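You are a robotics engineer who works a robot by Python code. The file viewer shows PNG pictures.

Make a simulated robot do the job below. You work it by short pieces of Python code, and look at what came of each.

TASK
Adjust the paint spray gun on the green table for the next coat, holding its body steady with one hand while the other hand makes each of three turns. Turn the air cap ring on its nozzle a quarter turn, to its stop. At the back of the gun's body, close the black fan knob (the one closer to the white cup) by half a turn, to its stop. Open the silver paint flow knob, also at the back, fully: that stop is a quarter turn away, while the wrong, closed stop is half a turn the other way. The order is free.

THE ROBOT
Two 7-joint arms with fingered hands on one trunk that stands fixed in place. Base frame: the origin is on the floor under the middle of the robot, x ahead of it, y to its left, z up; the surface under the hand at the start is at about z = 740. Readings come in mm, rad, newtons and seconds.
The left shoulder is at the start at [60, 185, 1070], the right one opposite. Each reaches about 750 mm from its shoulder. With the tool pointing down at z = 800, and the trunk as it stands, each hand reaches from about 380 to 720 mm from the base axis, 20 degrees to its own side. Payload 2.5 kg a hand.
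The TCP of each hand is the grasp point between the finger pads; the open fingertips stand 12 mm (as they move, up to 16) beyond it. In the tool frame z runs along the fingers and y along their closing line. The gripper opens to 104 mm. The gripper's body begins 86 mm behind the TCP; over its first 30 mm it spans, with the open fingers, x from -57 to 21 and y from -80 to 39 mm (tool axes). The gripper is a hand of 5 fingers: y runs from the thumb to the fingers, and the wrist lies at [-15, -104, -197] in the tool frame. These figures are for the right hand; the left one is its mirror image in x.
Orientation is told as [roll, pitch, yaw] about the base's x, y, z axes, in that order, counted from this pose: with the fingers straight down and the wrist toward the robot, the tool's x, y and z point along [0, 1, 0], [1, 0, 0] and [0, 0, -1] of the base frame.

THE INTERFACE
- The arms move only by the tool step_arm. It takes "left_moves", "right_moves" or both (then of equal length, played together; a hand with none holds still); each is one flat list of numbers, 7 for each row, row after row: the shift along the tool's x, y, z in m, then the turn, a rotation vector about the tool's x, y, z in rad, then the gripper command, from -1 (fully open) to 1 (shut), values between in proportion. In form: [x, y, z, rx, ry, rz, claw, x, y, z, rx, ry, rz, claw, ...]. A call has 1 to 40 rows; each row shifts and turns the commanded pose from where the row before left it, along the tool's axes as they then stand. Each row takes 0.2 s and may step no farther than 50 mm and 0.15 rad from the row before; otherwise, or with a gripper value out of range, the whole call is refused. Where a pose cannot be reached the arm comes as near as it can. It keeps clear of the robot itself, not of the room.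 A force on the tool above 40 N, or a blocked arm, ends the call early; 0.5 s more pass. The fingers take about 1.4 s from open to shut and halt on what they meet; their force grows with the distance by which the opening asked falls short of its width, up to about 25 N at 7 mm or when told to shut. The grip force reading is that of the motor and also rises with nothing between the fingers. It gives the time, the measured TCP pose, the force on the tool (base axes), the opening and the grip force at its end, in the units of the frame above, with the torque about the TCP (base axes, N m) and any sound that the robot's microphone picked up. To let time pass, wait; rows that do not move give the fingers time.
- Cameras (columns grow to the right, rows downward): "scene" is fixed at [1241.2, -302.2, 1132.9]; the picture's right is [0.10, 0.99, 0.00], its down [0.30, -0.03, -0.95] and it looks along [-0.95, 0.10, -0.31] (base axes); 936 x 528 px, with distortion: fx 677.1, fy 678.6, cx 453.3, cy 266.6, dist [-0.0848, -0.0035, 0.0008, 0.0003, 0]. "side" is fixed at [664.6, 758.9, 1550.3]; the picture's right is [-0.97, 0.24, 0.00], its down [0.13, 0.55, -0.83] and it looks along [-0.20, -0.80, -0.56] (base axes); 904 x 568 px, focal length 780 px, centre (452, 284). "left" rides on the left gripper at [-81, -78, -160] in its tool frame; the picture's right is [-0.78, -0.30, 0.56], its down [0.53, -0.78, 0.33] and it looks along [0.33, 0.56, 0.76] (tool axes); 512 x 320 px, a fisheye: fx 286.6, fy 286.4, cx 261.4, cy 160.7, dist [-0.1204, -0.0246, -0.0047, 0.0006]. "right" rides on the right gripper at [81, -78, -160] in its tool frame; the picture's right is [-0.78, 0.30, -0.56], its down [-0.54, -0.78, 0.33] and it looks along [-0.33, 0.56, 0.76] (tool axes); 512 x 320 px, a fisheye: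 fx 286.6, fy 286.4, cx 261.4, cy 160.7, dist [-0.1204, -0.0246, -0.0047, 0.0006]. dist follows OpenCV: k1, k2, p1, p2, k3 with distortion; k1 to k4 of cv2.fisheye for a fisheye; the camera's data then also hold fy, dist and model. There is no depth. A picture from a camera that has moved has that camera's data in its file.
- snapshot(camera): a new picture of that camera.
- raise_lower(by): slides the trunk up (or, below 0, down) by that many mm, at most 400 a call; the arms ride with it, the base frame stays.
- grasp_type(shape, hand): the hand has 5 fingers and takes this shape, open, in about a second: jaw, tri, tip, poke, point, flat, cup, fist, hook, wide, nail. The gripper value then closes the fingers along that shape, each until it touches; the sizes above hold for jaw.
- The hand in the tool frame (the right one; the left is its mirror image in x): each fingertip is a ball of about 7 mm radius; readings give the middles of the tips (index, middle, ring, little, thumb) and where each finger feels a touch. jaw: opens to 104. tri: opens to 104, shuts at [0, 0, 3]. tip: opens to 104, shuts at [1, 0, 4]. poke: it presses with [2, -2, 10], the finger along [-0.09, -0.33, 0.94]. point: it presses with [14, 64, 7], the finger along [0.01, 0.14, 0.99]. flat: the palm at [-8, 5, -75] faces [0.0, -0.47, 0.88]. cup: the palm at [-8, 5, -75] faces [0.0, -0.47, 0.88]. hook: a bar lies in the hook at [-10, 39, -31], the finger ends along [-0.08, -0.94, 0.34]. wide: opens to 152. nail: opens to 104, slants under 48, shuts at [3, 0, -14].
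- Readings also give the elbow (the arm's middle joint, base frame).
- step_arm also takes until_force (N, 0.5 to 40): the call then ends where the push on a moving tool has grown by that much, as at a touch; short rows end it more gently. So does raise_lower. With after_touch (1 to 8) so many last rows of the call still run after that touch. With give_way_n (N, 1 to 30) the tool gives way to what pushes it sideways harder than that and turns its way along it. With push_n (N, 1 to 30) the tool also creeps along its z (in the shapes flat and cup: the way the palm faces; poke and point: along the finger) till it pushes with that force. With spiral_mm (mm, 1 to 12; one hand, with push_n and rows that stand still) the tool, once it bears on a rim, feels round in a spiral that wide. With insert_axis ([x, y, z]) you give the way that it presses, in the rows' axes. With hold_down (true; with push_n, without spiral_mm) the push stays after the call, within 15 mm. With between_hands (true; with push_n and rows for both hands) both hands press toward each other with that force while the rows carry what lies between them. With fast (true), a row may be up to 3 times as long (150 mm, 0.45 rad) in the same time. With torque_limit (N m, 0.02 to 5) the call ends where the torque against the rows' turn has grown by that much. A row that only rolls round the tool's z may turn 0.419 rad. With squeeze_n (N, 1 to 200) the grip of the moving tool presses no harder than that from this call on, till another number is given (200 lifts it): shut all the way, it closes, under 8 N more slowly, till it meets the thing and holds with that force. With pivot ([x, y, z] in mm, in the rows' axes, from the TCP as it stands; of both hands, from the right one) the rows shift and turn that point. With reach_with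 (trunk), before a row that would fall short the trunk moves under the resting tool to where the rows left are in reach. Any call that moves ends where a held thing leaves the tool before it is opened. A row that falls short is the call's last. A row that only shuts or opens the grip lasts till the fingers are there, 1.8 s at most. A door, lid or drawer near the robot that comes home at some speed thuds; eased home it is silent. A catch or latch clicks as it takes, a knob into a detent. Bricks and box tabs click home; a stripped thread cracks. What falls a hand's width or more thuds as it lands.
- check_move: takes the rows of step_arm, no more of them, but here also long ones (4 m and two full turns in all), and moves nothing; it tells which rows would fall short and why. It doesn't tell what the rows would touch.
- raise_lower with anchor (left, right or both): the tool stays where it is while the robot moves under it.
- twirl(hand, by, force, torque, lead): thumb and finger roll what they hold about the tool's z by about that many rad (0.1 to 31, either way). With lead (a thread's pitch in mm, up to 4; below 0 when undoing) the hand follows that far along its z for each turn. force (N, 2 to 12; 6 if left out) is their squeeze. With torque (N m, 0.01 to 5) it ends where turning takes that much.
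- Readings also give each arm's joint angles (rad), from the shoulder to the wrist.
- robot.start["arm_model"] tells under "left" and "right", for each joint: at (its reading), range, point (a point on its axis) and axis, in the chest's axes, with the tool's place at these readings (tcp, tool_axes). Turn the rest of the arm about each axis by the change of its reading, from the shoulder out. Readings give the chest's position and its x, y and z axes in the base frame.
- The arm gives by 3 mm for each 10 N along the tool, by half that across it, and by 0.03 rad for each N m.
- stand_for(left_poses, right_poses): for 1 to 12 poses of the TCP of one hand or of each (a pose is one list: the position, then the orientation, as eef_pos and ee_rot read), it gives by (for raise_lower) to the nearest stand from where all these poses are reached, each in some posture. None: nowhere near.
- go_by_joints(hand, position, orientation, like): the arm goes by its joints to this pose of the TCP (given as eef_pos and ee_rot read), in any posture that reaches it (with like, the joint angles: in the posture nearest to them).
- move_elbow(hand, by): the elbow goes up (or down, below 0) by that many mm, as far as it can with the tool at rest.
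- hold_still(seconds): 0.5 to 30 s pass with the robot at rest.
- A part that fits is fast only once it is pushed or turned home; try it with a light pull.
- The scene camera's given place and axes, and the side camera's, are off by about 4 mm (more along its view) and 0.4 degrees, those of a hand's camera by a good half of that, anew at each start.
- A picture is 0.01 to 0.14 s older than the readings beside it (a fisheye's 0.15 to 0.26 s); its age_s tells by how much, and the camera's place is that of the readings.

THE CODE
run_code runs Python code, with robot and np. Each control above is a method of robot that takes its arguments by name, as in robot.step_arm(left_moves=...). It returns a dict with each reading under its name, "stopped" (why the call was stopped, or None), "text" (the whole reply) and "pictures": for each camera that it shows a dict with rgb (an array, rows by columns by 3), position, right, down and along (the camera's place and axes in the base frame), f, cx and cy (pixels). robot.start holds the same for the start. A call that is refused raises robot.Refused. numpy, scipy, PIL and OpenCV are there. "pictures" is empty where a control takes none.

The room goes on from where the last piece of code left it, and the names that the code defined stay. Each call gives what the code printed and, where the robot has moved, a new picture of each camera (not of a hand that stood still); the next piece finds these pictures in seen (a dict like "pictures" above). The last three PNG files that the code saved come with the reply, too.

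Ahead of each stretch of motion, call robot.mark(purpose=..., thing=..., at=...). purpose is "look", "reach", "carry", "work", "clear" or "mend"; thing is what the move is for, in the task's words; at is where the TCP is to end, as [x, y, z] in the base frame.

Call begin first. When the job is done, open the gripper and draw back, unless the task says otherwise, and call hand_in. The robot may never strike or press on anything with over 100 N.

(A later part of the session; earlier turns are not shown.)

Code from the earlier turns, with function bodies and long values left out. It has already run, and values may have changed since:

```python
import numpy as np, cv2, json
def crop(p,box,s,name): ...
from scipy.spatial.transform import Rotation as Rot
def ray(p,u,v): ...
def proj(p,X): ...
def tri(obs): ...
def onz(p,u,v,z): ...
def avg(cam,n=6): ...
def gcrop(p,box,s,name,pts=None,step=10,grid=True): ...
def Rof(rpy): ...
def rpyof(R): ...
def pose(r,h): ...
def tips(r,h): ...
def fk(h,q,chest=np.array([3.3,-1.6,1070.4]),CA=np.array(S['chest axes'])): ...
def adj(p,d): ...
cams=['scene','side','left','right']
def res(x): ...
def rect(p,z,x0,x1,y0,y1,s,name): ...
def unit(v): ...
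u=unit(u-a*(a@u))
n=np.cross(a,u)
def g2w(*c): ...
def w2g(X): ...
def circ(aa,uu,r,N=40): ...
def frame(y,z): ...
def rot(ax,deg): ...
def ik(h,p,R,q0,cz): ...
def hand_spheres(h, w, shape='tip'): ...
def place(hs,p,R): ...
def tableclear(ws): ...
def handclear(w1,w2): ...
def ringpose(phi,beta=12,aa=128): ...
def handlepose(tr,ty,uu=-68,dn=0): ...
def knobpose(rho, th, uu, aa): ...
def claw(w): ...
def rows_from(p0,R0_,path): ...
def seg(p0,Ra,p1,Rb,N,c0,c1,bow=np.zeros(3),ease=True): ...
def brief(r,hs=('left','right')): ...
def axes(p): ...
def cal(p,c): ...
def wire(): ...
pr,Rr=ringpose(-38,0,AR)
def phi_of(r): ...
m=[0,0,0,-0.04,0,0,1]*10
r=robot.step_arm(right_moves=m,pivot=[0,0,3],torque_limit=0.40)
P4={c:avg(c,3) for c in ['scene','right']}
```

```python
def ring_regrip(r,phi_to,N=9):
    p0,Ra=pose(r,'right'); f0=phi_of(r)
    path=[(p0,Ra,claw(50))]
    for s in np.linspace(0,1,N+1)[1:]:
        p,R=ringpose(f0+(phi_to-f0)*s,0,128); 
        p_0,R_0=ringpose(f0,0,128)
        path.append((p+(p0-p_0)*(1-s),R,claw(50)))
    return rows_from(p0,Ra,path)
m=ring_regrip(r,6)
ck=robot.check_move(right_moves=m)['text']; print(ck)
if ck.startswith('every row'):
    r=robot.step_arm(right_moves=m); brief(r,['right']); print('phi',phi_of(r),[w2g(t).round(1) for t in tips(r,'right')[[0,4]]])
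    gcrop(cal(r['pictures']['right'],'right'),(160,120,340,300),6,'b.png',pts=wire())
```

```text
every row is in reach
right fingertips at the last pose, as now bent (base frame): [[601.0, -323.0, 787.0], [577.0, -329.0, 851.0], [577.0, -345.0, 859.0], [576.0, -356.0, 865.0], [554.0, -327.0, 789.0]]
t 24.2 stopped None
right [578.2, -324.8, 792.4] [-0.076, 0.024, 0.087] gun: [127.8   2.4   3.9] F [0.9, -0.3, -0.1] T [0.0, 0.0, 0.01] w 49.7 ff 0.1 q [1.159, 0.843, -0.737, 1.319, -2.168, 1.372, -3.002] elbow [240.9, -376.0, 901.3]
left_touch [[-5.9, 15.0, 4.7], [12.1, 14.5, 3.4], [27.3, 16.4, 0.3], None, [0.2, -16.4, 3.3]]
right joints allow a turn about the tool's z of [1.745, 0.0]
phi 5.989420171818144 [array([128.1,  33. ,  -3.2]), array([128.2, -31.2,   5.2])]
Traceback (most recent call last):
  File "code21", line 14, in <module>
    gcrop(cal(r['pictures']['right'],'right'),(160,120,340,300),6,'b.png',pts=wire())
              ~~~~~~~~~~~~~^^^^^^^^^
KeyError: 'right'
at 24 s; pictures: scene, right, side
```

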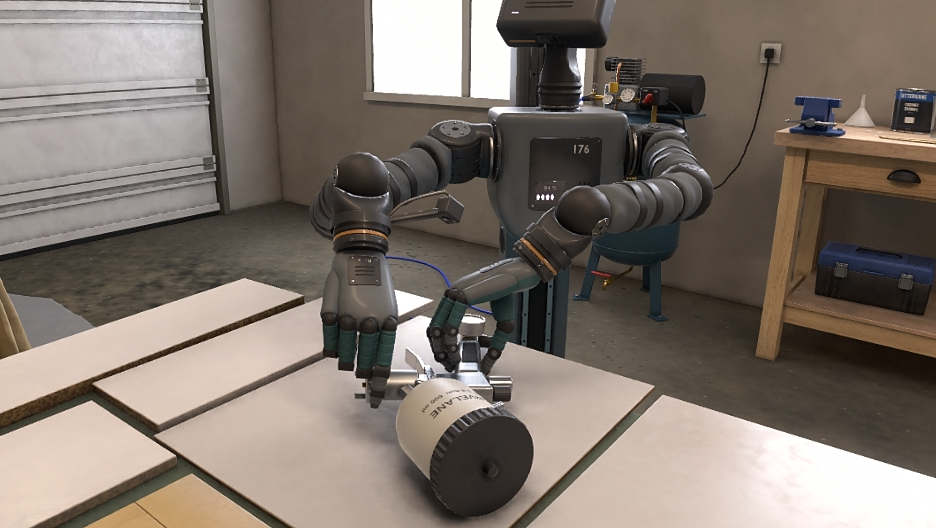

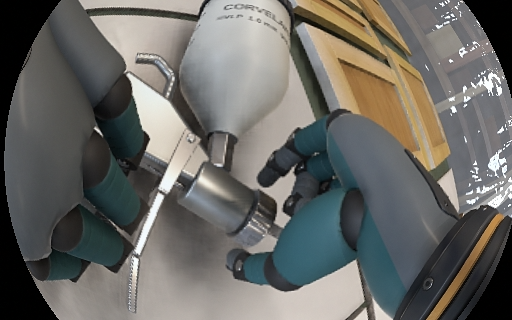

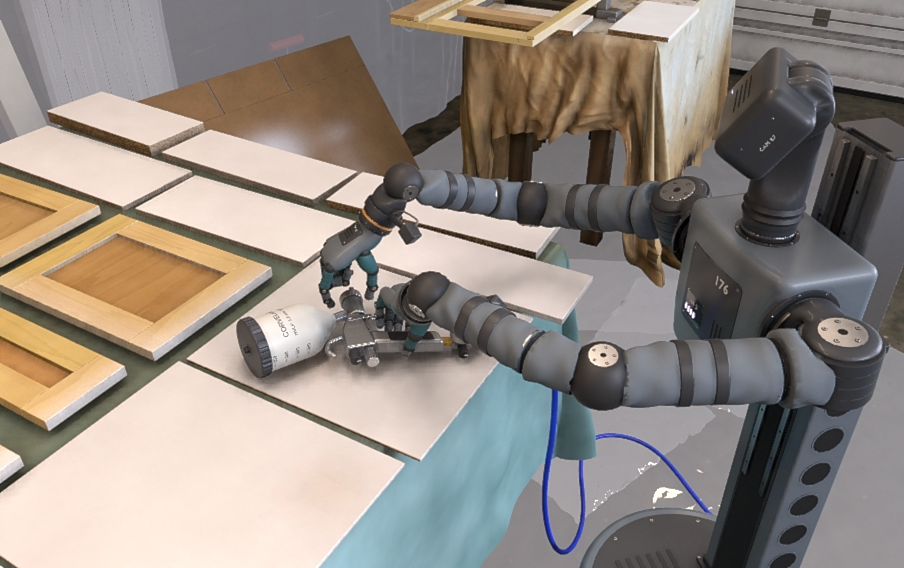

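```python
r=robot.step_arm(right_moves=[0,-0.001,0.0012,0,0,0,claw(44), 0,0,0,0,0,0,1],squeeze_n=14); brief(r,['right'])
if r['right_gripper_width']>28 and r['right_finger_force']>8:
    r=robot.step_arm(right_moves=[0,0,0,-0.05,0,0,1]*16,pivot=[0,0,3],torque_limit=0.3); brief(r)
    print('phi',phi_of(r))
    P4={c:avg(c,3) for c in ['scene','right']}
    gcrop(cal(P4['scene'],'scene'),(330,325,450,425),9,'a.png',pts=wire())
    gcrop(cal(P4['right'],'right'),(160,120,340,300),6,'b.png',pts=wire())
```

```text
t 25.9 stopped None
right [575.3, -325.3, 791.5] [-0.08, 0.021, 0.087] gun: [128.   -0.6   3.2] F [0.0, 0.7, 0.3] T [0.02, 0.04, -0.01] w 33.6 ff 14.6 q [1.148, 0.85, -0.737, 1.33, -2.169, 1.365, -2.998] elbow [234.9, -380.1, 900.2]
left_touch [[-6.4, 14.7, 4.3], [10.5, 15.3, 2.7], [26.8, 16.4, -0.3], None, [-0.2, -16.2, 2.6]]
right_touch [[-0.1, 18.0, 3.2], None, None, None, [0.0, -19.8, 2.7]]
right joints allow a turn about the tool's z of [1.745, 0.0]
t 30.1 stopped None
left [503.3, -213.1, 775.5] [0.232, -0.147, -1.697] gun: [  8.9 -62.7   1. ] F [0.3, 0.3, 0.2] T [-0.01, -0.04, -0.05] w 24.8 ff 16.0 q [1.478, -0.169, -1.41, 0.792, 1.831, -0.923, -0.951] elbow [322.6, 120.9, 942.3]
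right [574.2, -324.3, 790.4] [-0.101, -0.772, 0.159] gun: [126.8  -1.7   2.3] F [-1.9, -1.0, 1.9] T [0.0, 0.02, -0.01] w 32.1 ff 14.0 q [0.271, 1.068, -0.29, 1.798, -2.819, 0.375, -2.435] elbow [110.1, -419.4, 840.7]
left_touch [[-6.4, 14.8, 4.2], [11.9, 14.8, 3.7], [27.6, 16.4, 0.1], None, [-0.1, -15.7, 3.9]]
right_touch [[-1.0, 17.7, 3.3], None, None, None, [-0.3, -19.3, 2.7]]
right joints allow a turn about the tool's z of [0.175, -0.175]
phi -39.76675157679361
at 30 s; pictures: scene, right, side, a.png, b.png
```

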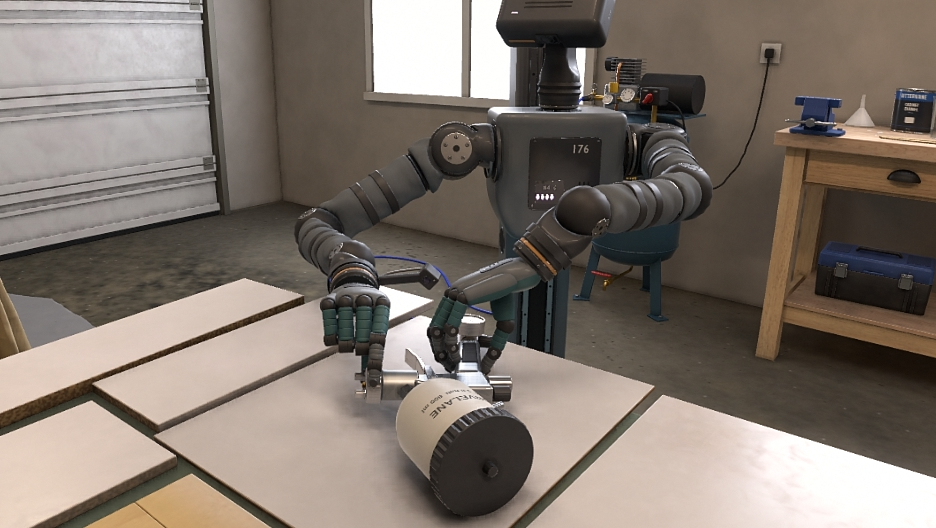

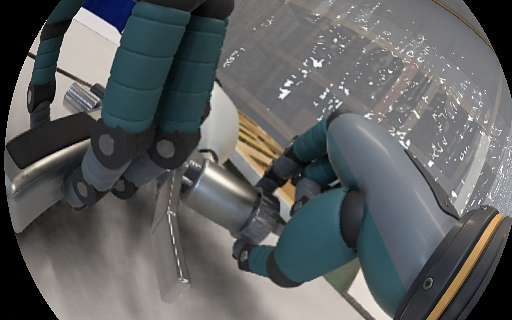

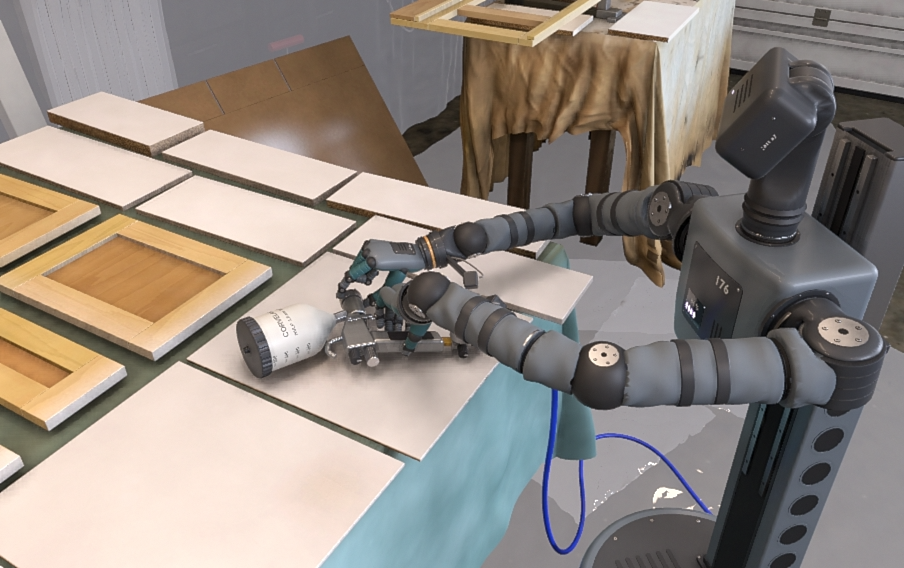

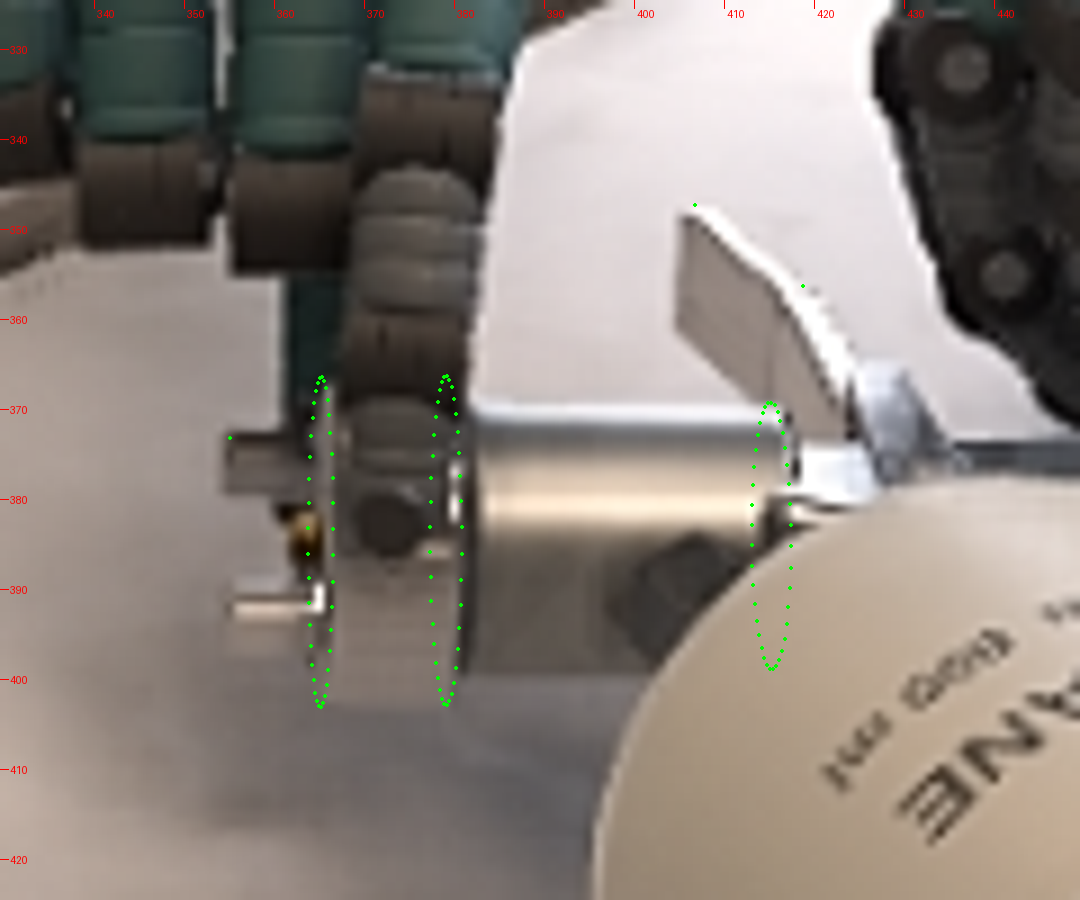

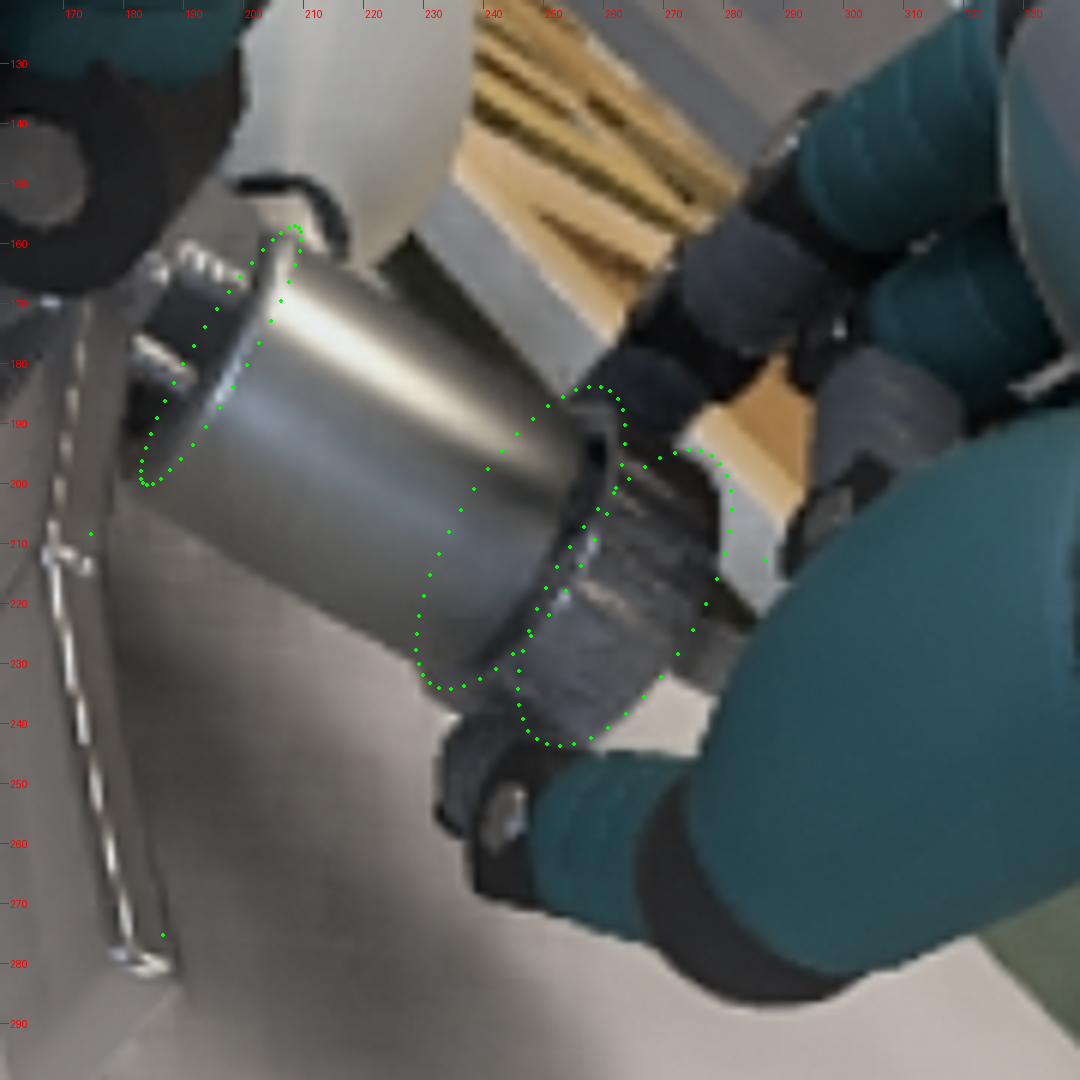

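```python
def ring_regrip(r,phi_to,N=8):
    p0,Ra=pose(r,'right'); f0=phi_of(r); off=-1.3*u-1.0*n
    path=[(p0,Ra,claw(50))]
    p_0,R_0=ringpose(f0,0,128)
    for s in np.linspace(0,1,N+1)[1:]:
        p,R=ringpose(f0+(phi_to-f0)*s,0,128)
        path.append((p+(p0-p_0)*(1-s)+off*s,R,claw(50)))
    return rows_from(p0,Ra,path)
m=ring_regrip(r,4)
ck=robot.check_move(right_moves=m)['text']; print(ck)
if ck.startswith('every row'):
    r=robot.step_arm(right_moves=m+[0,0,0,0,0,0,claw(45),0,0,0,0,0,0,1],squeeze_n=14); brief(r,['right']); print('phi',phi_of(r),[w2g(t).round(1) for t in tips(r,'right')[[0,4]]])
    if r['right_gripper_width']>28 and r['right_finger_force']>8:
        r=robot.step_arm(right_moves=[0,0,0,-0.05,0,0,1]*8+[0,0,0,-0.03,0,0,1]*13,pivot=[0,0,3],torque_limit=0.2); brief(r)
        print('phi',phi_of(r))
        P4={c:avg(c,3) for c in ['scene','right']}
        gcrop(cal(P4['scene'],'scene'),(330,325,450,425),9,'a.png',pts=wire())
        gcrop(cal(P4['right'],'right'),(160,120,340,300),6,'b.png',pts=wire())
```

```text
every row is in reach
right fingertips at the last pose, as now bent (base frame): [[598.0, -325.0, 786.0], [573.0, -330.0, 849.0], [571.0, -346.0, 857.0], [571.0, -357.0, 863.0], [551.0, -329.0, 787.0]]
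t 35.8 stopped None
right [574.4, -324.4, 788.7] [-0.077, -0.012, 0.09] gun: [126.8  -1.6   0.6] F [2.0, 1.5, -1.3] T [0.01, 0.06, -0.01] w 32.5 ff 13.7 q [1.14, 0.892, -0.77, 1.375, -2.143, 1.312, -2.967] elbow [229.7, -386.5, 901.9]
left_mean force [-0.27, -0.07, 0.3]
left_touch [[-6.7, 14.8, 3.0], [11.6, 15.5, 3.3], [26.8, 15.9, -0.4], None, [0.4, -15.6, 2.3]]
right_mean force [0.57, 0.16, 0.0]
right_touch [[-0.3, 18.2, 2.3], None, None, None, [0.8, -18.8, 2.3]]
right joints allow a turn about the tool's z of [1.92, 0.0]
phi 3.919689289477832 [array([127.3,  19.5,  -5. ]), array([127.2, -25.9,  -0.2])]
t 40.8 stopped stopped in row 17 (right hand): the torque grew by the amount asked; the commanded pose is now the measured one
left [503.2, -213.2, 775.5] [0.23, -0.147, -1.698] gun: [  9.  -62.8   1. ] F [-0.4, -1.3, 1.1] T [0.01, 0.01, -0.08] w 24.3 ff 16.4 q [1.478, -0.169, -1.408, 0.794, 1.831, -0.925, -0.951] elbow [322.6, 120.9, 942.3]
right [573.4, -325.4, 791.0] [-0.094, -0.63, 0.146] gun: [127.9  -2.5   2.9] F [-1.0, 0.2, 0.6] T [0.06, 0.18, -0.04] w 32.2 ff 13.7 q [0.504, 1.18, -0.522, 1.794, -2.615, 0.503, -2.473] elbow [130.6, -430.2, 875.2]
left_touch [[-5.2, 15.6, 4.4], [10.7, 15.3, 3.3], [27.0, 16.2, 0.3], None, [0.1, -15.8, 2.8]]
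right_touch [[0.3, 17.9, 3.0], None, None, None, [0.7, -18.5, 2.3]]
right joints allow a turn about the tool's z of [0.349, -0.175]
stopped in row 17 (right hand) the torque grew by the amount asked; the commanded pose is now the measured one
phi -31.614080490936587
at 41 s; pictures: scene, right, side, a.png, b.png
```

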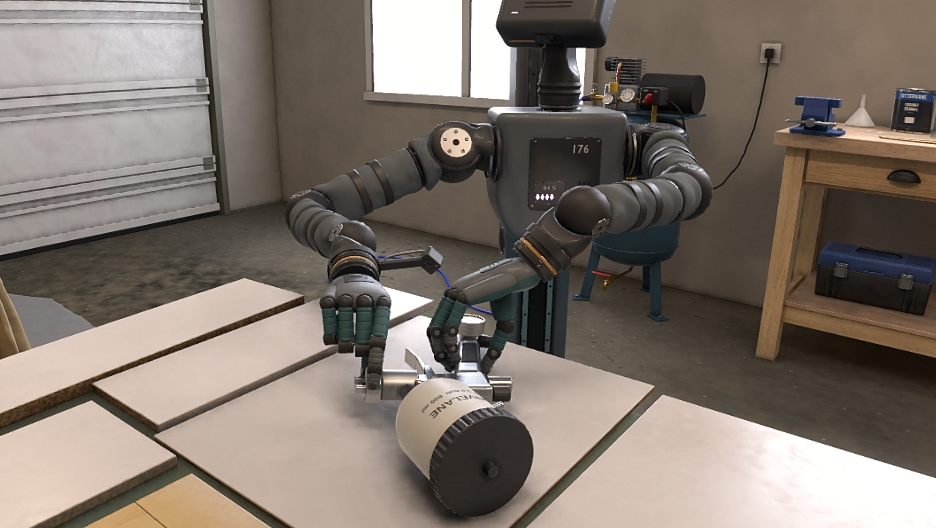

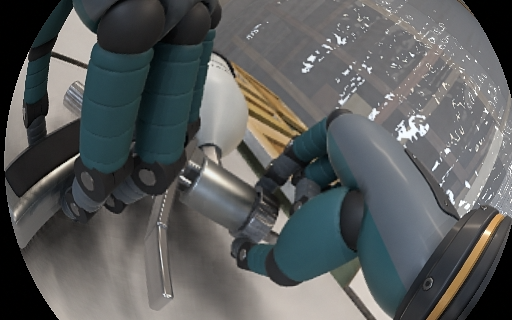

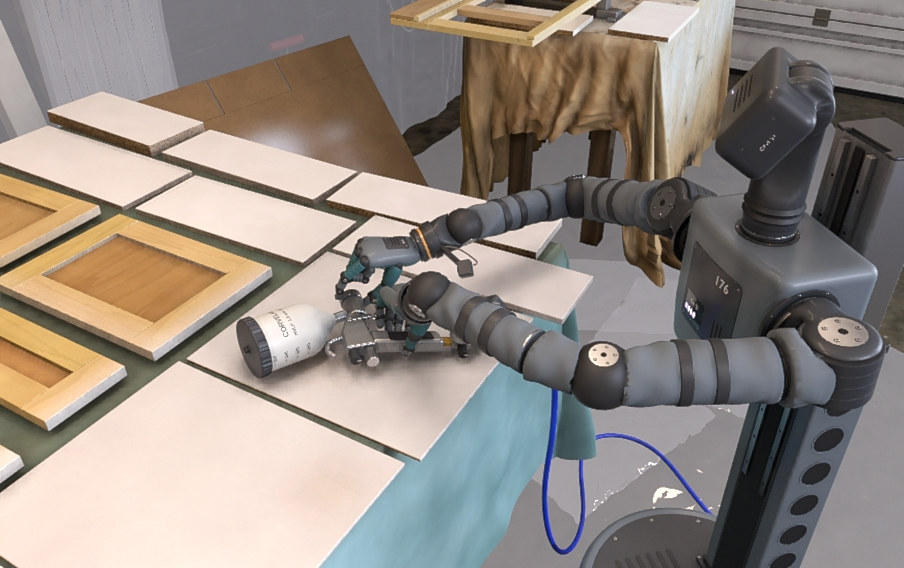

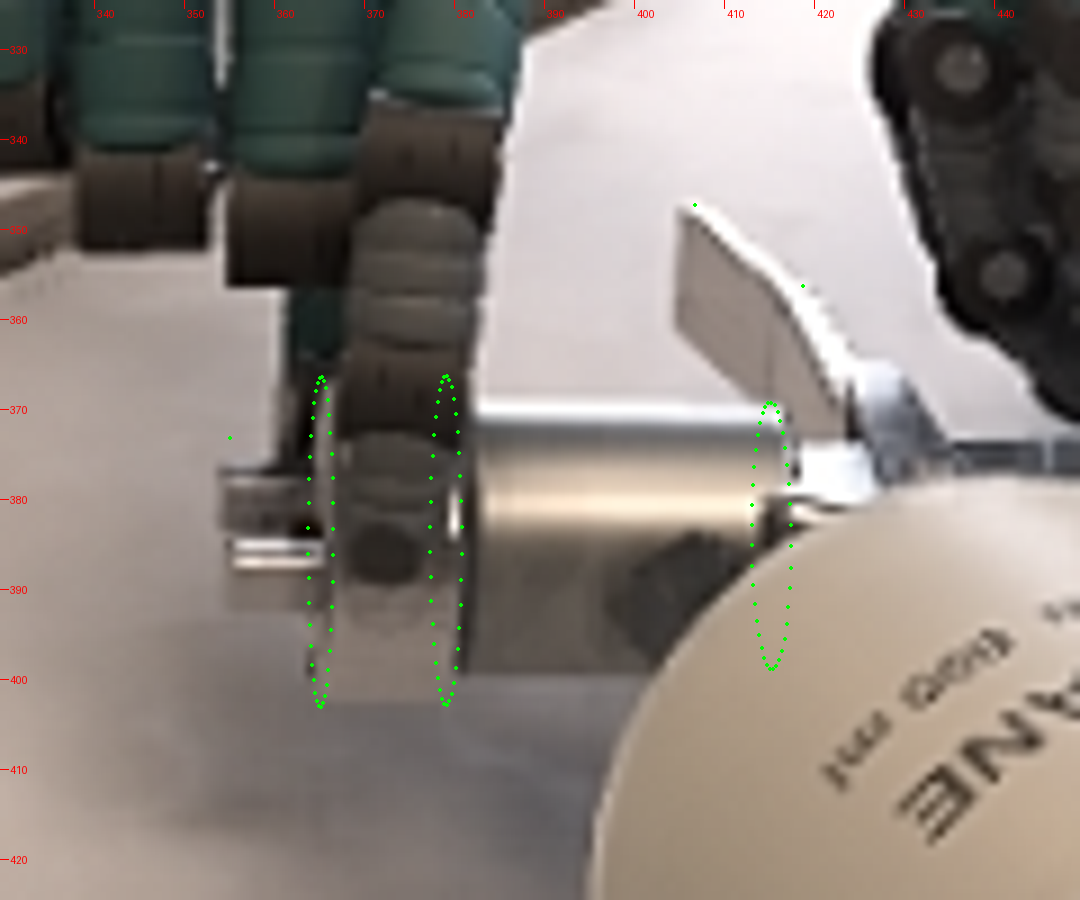

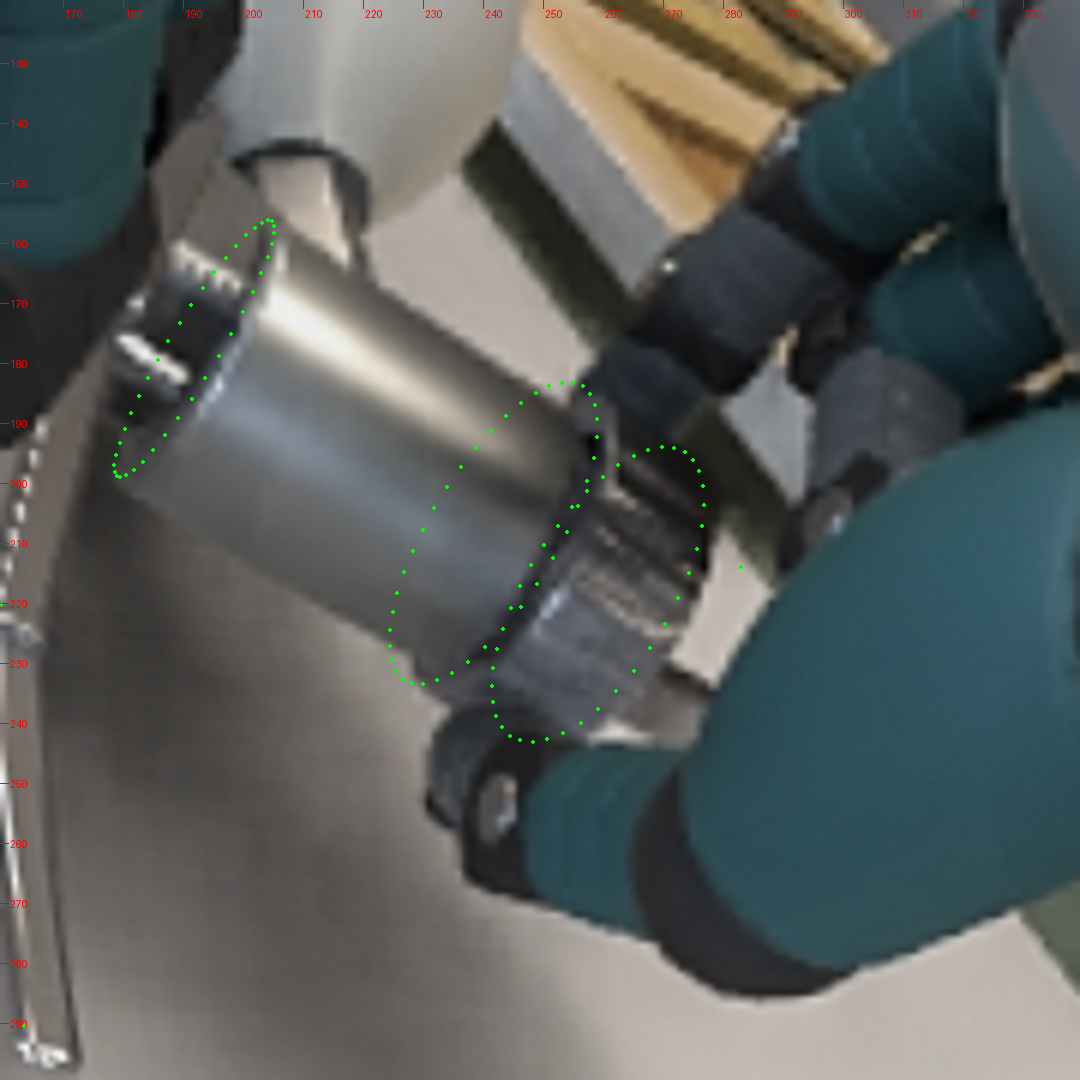

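```python
def gun_spheres():
    s=[]
    def cap(p,q,r0,r1=None,N=12):
        r1=r0 if r1 is None else r1
        for t in np.linspace(0,1,N): s.append(list(g2w(*(np.array(p)*(1-t)+np.array(q)*t)))+[r0*(1-t)+r1*t])
    cap((90,0,0),(128,0,0),17,19.5); cap((12,0,0),(75,0,0),13); cap((12,22,0),(60,18,0),13)
    cap((17,-15,0),(-3,-112,0),15); cap((-12,-150,15),(-12,-150,20),23,N=2); cap((-20,-175,0),(-30,-235,0),12); cap((-30,-148,0),(-42,-146,0),9,N=3)
    cap((63,-15,0),(69,-60,0),9); cap((69,-60,0),(78,-92,0),9)
    cap((84,20,0),(76,45,0),9,14); cap((76,45,0),(65,90,0),14,46); cap((65,90,0),(50,140,0),46,49)
    cap((30,38,0),(25,58,0),4); cap((25,58,0),(-3,54,0),4)
    cap((-22,0,0),(-5,0,0),9,N=4); cap((-14,26,0),(-5,26,0),9,N=3)
    return {'gun':np.array(s)}
GS=gun_spheres()
cz=r['chest position'][2]; ch=np.array([3.2,-1.6,cz])
pL0,RL0=pose(r,'left'); pR0,RR0=pose(r,'right')
q0=np.array(r['left_joint angles'])
pb,Rb=ringpose(-17,0,105); pb=pb-1.0*u-1.0*n
ph,Rh=knobpose(20,18,13,-70); ph=ph+np.array([0,0,62])
qh,e,_=ik('left',ph,Rh,np.array([1.3,0,-1.15,1,1.3,-1,2.3]),cz); print(ph,qh.round(2),e)
pup=pL0+np.array([-3,12,42]); 
# spin about the hand's own long axis, in the way that joint 7 allows
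ax7=np.array([0,0.605,0.796])
def spin_path(Ra,Rb_,sgn,N):
    da,db=Ra@ax7,Rb_@ax7
    sw=np.cross(da,db); ang=np.arctan2(np.linalg.norm(sw),da@db); sw=unit(sw)*ang
    tw=Rot.from_matrix((Rot.from_rotvec(sw).as_matrix()@Ra).T@Rb_).as_rotvec()@ax7
    if tw*sgn<0: tw+=sgn*2*np.pi
    return lambda s: Rot.from_rotvec(sw*s).as_matrix()@Ra@Rot.from_rotvec(unit(ax7)*tw*s).as_matrix(),tw
a7=fk('left',q0,ch)[3][6]; sgn=np.sign(a7@(RL0@ax7)); f,tw=spin_path(RL0,Rh,sgn,1); print(sgn,tw)
pathL=[(pL0,RL0,claw(46))]+seg(pL0,RL0,pup,RL0,3,claw(46),claw(46),ease=False)
N=25
for i in range(1,N+1):
    s=i/N; pathL.append((pup+(ph-pup)*(1-(1-s)**2)+np.array([-10,10,30])*4*s*(1-s),f(s),claw(46)))
pathR=[(pR0,RR0,claw(48))]*3+seg(pR0,RR0,pb,Rb,8,claw(48),claw(46)); pathR+=[pathR[-1]]*(len(pathL)-len(pathR))
q=q0
for L,R_ in list(zip(pathL,pathR))[::2]:
    q,e,pts=ik('left',L[0],L[1],q,cz); wl=place(hand_spheres('left',46,'jaw'),*L[:2]); wr=place(hand_spheres('right',46),*R_[:2])
    print(L[0].round(),q.round(2),round(e,1),handclear(wl,wr),handclear(wl,GS)[:2],tableclear(wl))
mL=rows_from(pL0,RL0,pathL); mR=rows_from(pR0,RR0,pathR)
print(np.abs(np.array(mL).reshape(-1,7)[:,3:6]).max(), np.linalg.norm(np.array(mL).reshape(-1,7)[:,3:6],axis=1).max())
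print(robot.check_move(left_moves=mL,right_moves=mR)['text'])
```

```text
[ 571.1175 -124.6763  837.416 ] [ 1.33  0.19 -1.11  1.18  1.34 -1.09  2.3 ] 0.00020696357422055335
-1.0 -3.0835751618776315
[ 503. -213.  776.] [ 1.48 -0.2  -1.4   0.74  1.84 -0.94 -0.98] 0.0 (np.float64(49.5), 'mid', 'thumb') (np.float64(5.8), 'thumb') ('thumb', np.float64(16.4))
[ 501. -205.  804.] [ 1.53 -0.15 -1.39  0.81  1.85 -0.97 -0.93] 0.0 (np.float64(49.1), 'index', 'camb') (np.float64(16.5), 'index') ('thumb', np.float64(44.4))
[ 504. -194.  824.] [ 1.57 -0.13 -1.38  0.81  1.87 -1.01 -0.81] 0.0 (np.float64(59.0), 'index', 'camb') (np.float64(29.7), 'mid') ('thumb', np.float64(64.2))
[ 512. -180.  835.] [ 1.6  -0.11 -1.38  0.75  1.9  -1.04 -0.61] 0.0 (np.float64(66.4), 'mid', 'index') (np.float64(36.9), 'mid') ('thumb', np.float64(75.0))
[ 519. -167.  844.] [ 1.62 -0.1  -1.38  0.71  1.93 -1.06 -0.41] 0.0 (np.float64(74.4), 'mid', 'index') (np.float64(46.5), 'mid') ('thumb', np.float64(85.0))
[ 526. -156.  851.] [ 1.63 -0.07 -1.39  0.68  1.95 -1.08 -0.2 ] 0.0 (np.float64(86.0), 'index', 'index') (np.float64(52.0), 'ring') ('ring', np.float64(93.3))
[ 533. -147.  857.] [ 1.64 -0.04 -1.4   0.68  1.96 -1.08  0.02] 0.0 (np.float64(97.6), 'index', 'index') (np.float64(56.2), 'ring') ('ring', np.float64(92.8))
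[ 539. -139.  861.] [ 1.64 -0.01 -1.43  0.7   1.97 -1.07  0.26] 0.0 (np.float64(107.7), 'index', 'index') (np.float64(60.3), 'mid') ('ring', np.float64(90.6))
[ 545. -132.  863.] [ 1.64  0.04 -1.45  0.75  1.98 -1.05  0.51] 0.0 (np.float64(114.9), 'thumb', 'camb') (np.float64(63.7), 'mid') ('ring', np.float64(87.0))
[ 550. -127.  863.] [ 1.64  0.09 -1.49  0.81  1.98 -1.01  0.78] 0.0 (np.float64(116.9), 'thumb', 'camb') (np.float64(66.0), 'mid') ('ring', np.float64(82.2))
[ 555. -124.  861.] [ 1.64  0.14 -1.53  0.89  1.98 -0.97  1.06] 0.0 (np.float64(119.5), 'thumb', 'camb') (np.float64(66.6), 'mid') ('little', np.float64(75.0))
[ 560. -122.  858.] [ 1.65  0.18 -1.58  0.97  1.97 -0.91  1.34] 0.0 (np.float64(123.0), 'thumb', 'camb') (np.float64(65.2), 'mid') ('little', np.float64(67.4))
[ 564. -121.  853.] [ 1.66  0.21 -1.64  1.05  1.96 -0.85  1.64] 0.0 (np.float64(127.6), 'thumb', 'camb') (np.float64(61.6), 'mid') ('little', np.float64(59.8))
[ 568. -122.  846.] [ 1.68  0.23 -1.7   1.12  1.95 -0.78  1.95] 0.0 (np.float64(133.4), 'thumb', 'camb') (np.float64(55.6), 'mid') ('little', np.float64(52.3))
[ 571. -125.  837.] [ 1.7   0.23 -1.77  1.18  1.92 -0.71  2.27] 0.0 (np.float64(132.3), 'thumb', 'index') (np.float64(47.4), 'mid') ('ring', np.float64(44.0))
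0.10470180409851777 0.12380930098298185
every row is in reach
left fingertips at the last pose, as now bent (base frame): [[583.0, -123.0, 822.0], [568.0, -123.0, 814.0], [554.0, -119.0, 808.0], [536.0, -108.0, 808.0], [562.0, -133.0, 855.0]]
right fingertips at the last pose, as now bent (base frame): [[594.0, -300.0, 791.0], [549.0, -309.0, 840.0], [545.0, -326.0, 847.0], [545.0, -338.0, 853.0], [551.0, -305.0, 775.0]]
at 41 s; pictures: scene, side
```

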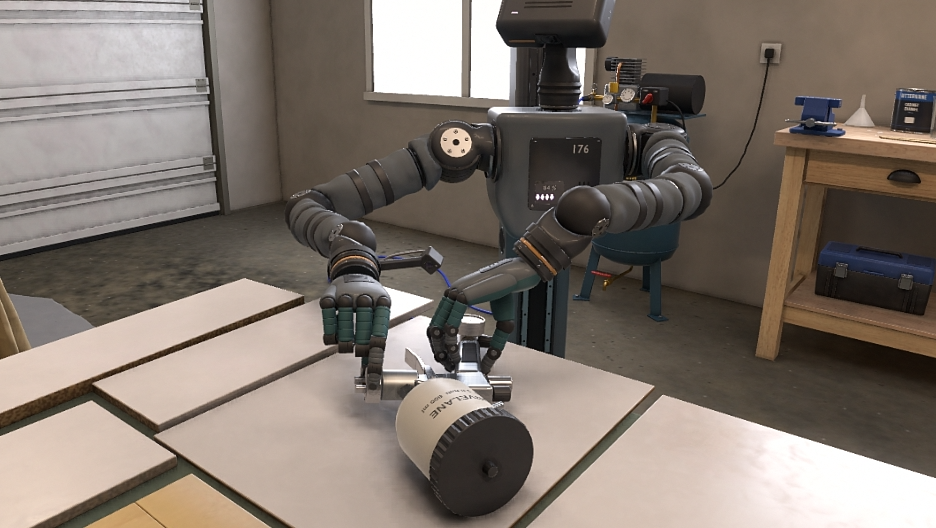

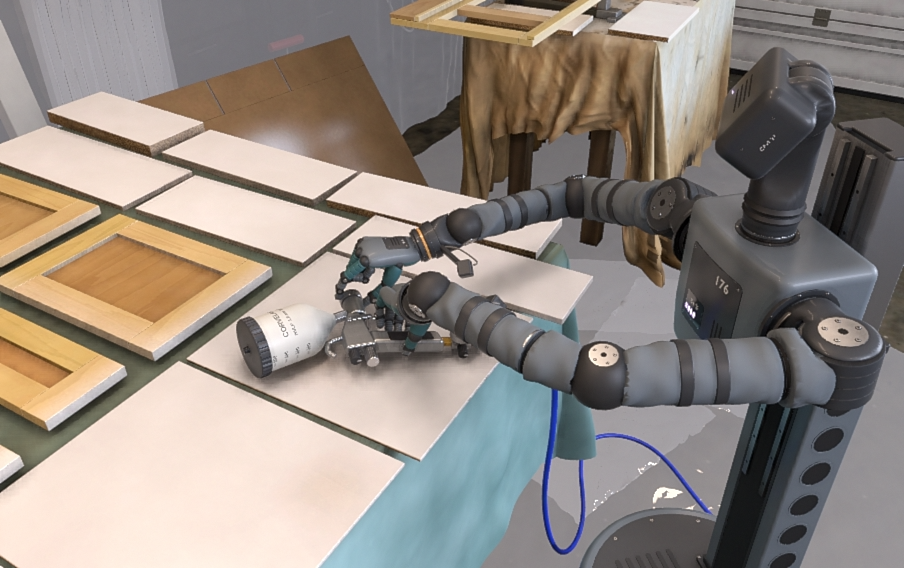

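```python
pathL2=[(pL0,RL0,1.0)]+pathL; pathR2=[pathR[0]]+pathR
mL=rows_from(pL0,RL0,pathL2); mR=rows_from(pR0,RR0,pathR2)
robot.mark(purpose='reach',thing="knobs at the back (left hand), spray gun's body (right hand)",at=ph.round().tolist())
r=robot.step_arm(left_moves=mL,right_moves=mR); brief(r)
print('phi',phi_of(r),[w2g(t).round(1) for t in tips(r,'right')[[0,4]]])
P5={c:avg(c,4) for c in cams}
gcrop(cal(P5['scene'],'scene'),(340,335,530,425),7,'a.png',pts=wire())
gcrop(cal(P5['right'],'right'),(90,60,340,300),5,'b.png',pts=wire())
gcrop(cal(P5['left'],'left'),(220,120,420,320),6,'c.png',pts=wire())
```

```text
t 49.3 stopped None
left [569.9, -123.9, 836.8] [-1.038, 1.08, 0.597] gun: [-69.2  16.8  62.1] F [0.4, 0.0, 0.3] T [-0.02, 0.03, -0.01] w 43.5 ff 0.0 q [1.792, 0.232, -1.916, 1.222, 2.068, -0.625, 2.243] elbow [321.2, 227.2, 1016.9]
right [572.1, -303.1, 788.9] [-0.079, -0.38, 0.122] gun: [105.5  -1.9   2.4] F [0.5, -0.5, 0.0] T [-0.01, 0.02, 0.0] w 45.9 ff 0.1 q [0.798, 1.087, -0.661, 1.759, -2.349, 0.883, -2.677] elbow [168.8, -416.6, 878.9]
left joints allow a turn about the tool's z of [0.349, -0.698]
right joints allow a turn about the tool's z of [2.793, -0.175]
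phi -17.23981008209621 [array([105.5,  28.4,   7.5]), array([105.7, -31. , -10.3])]
at 49 s; pictures: scene, right, left, side, a.png, b.png, c.png
```

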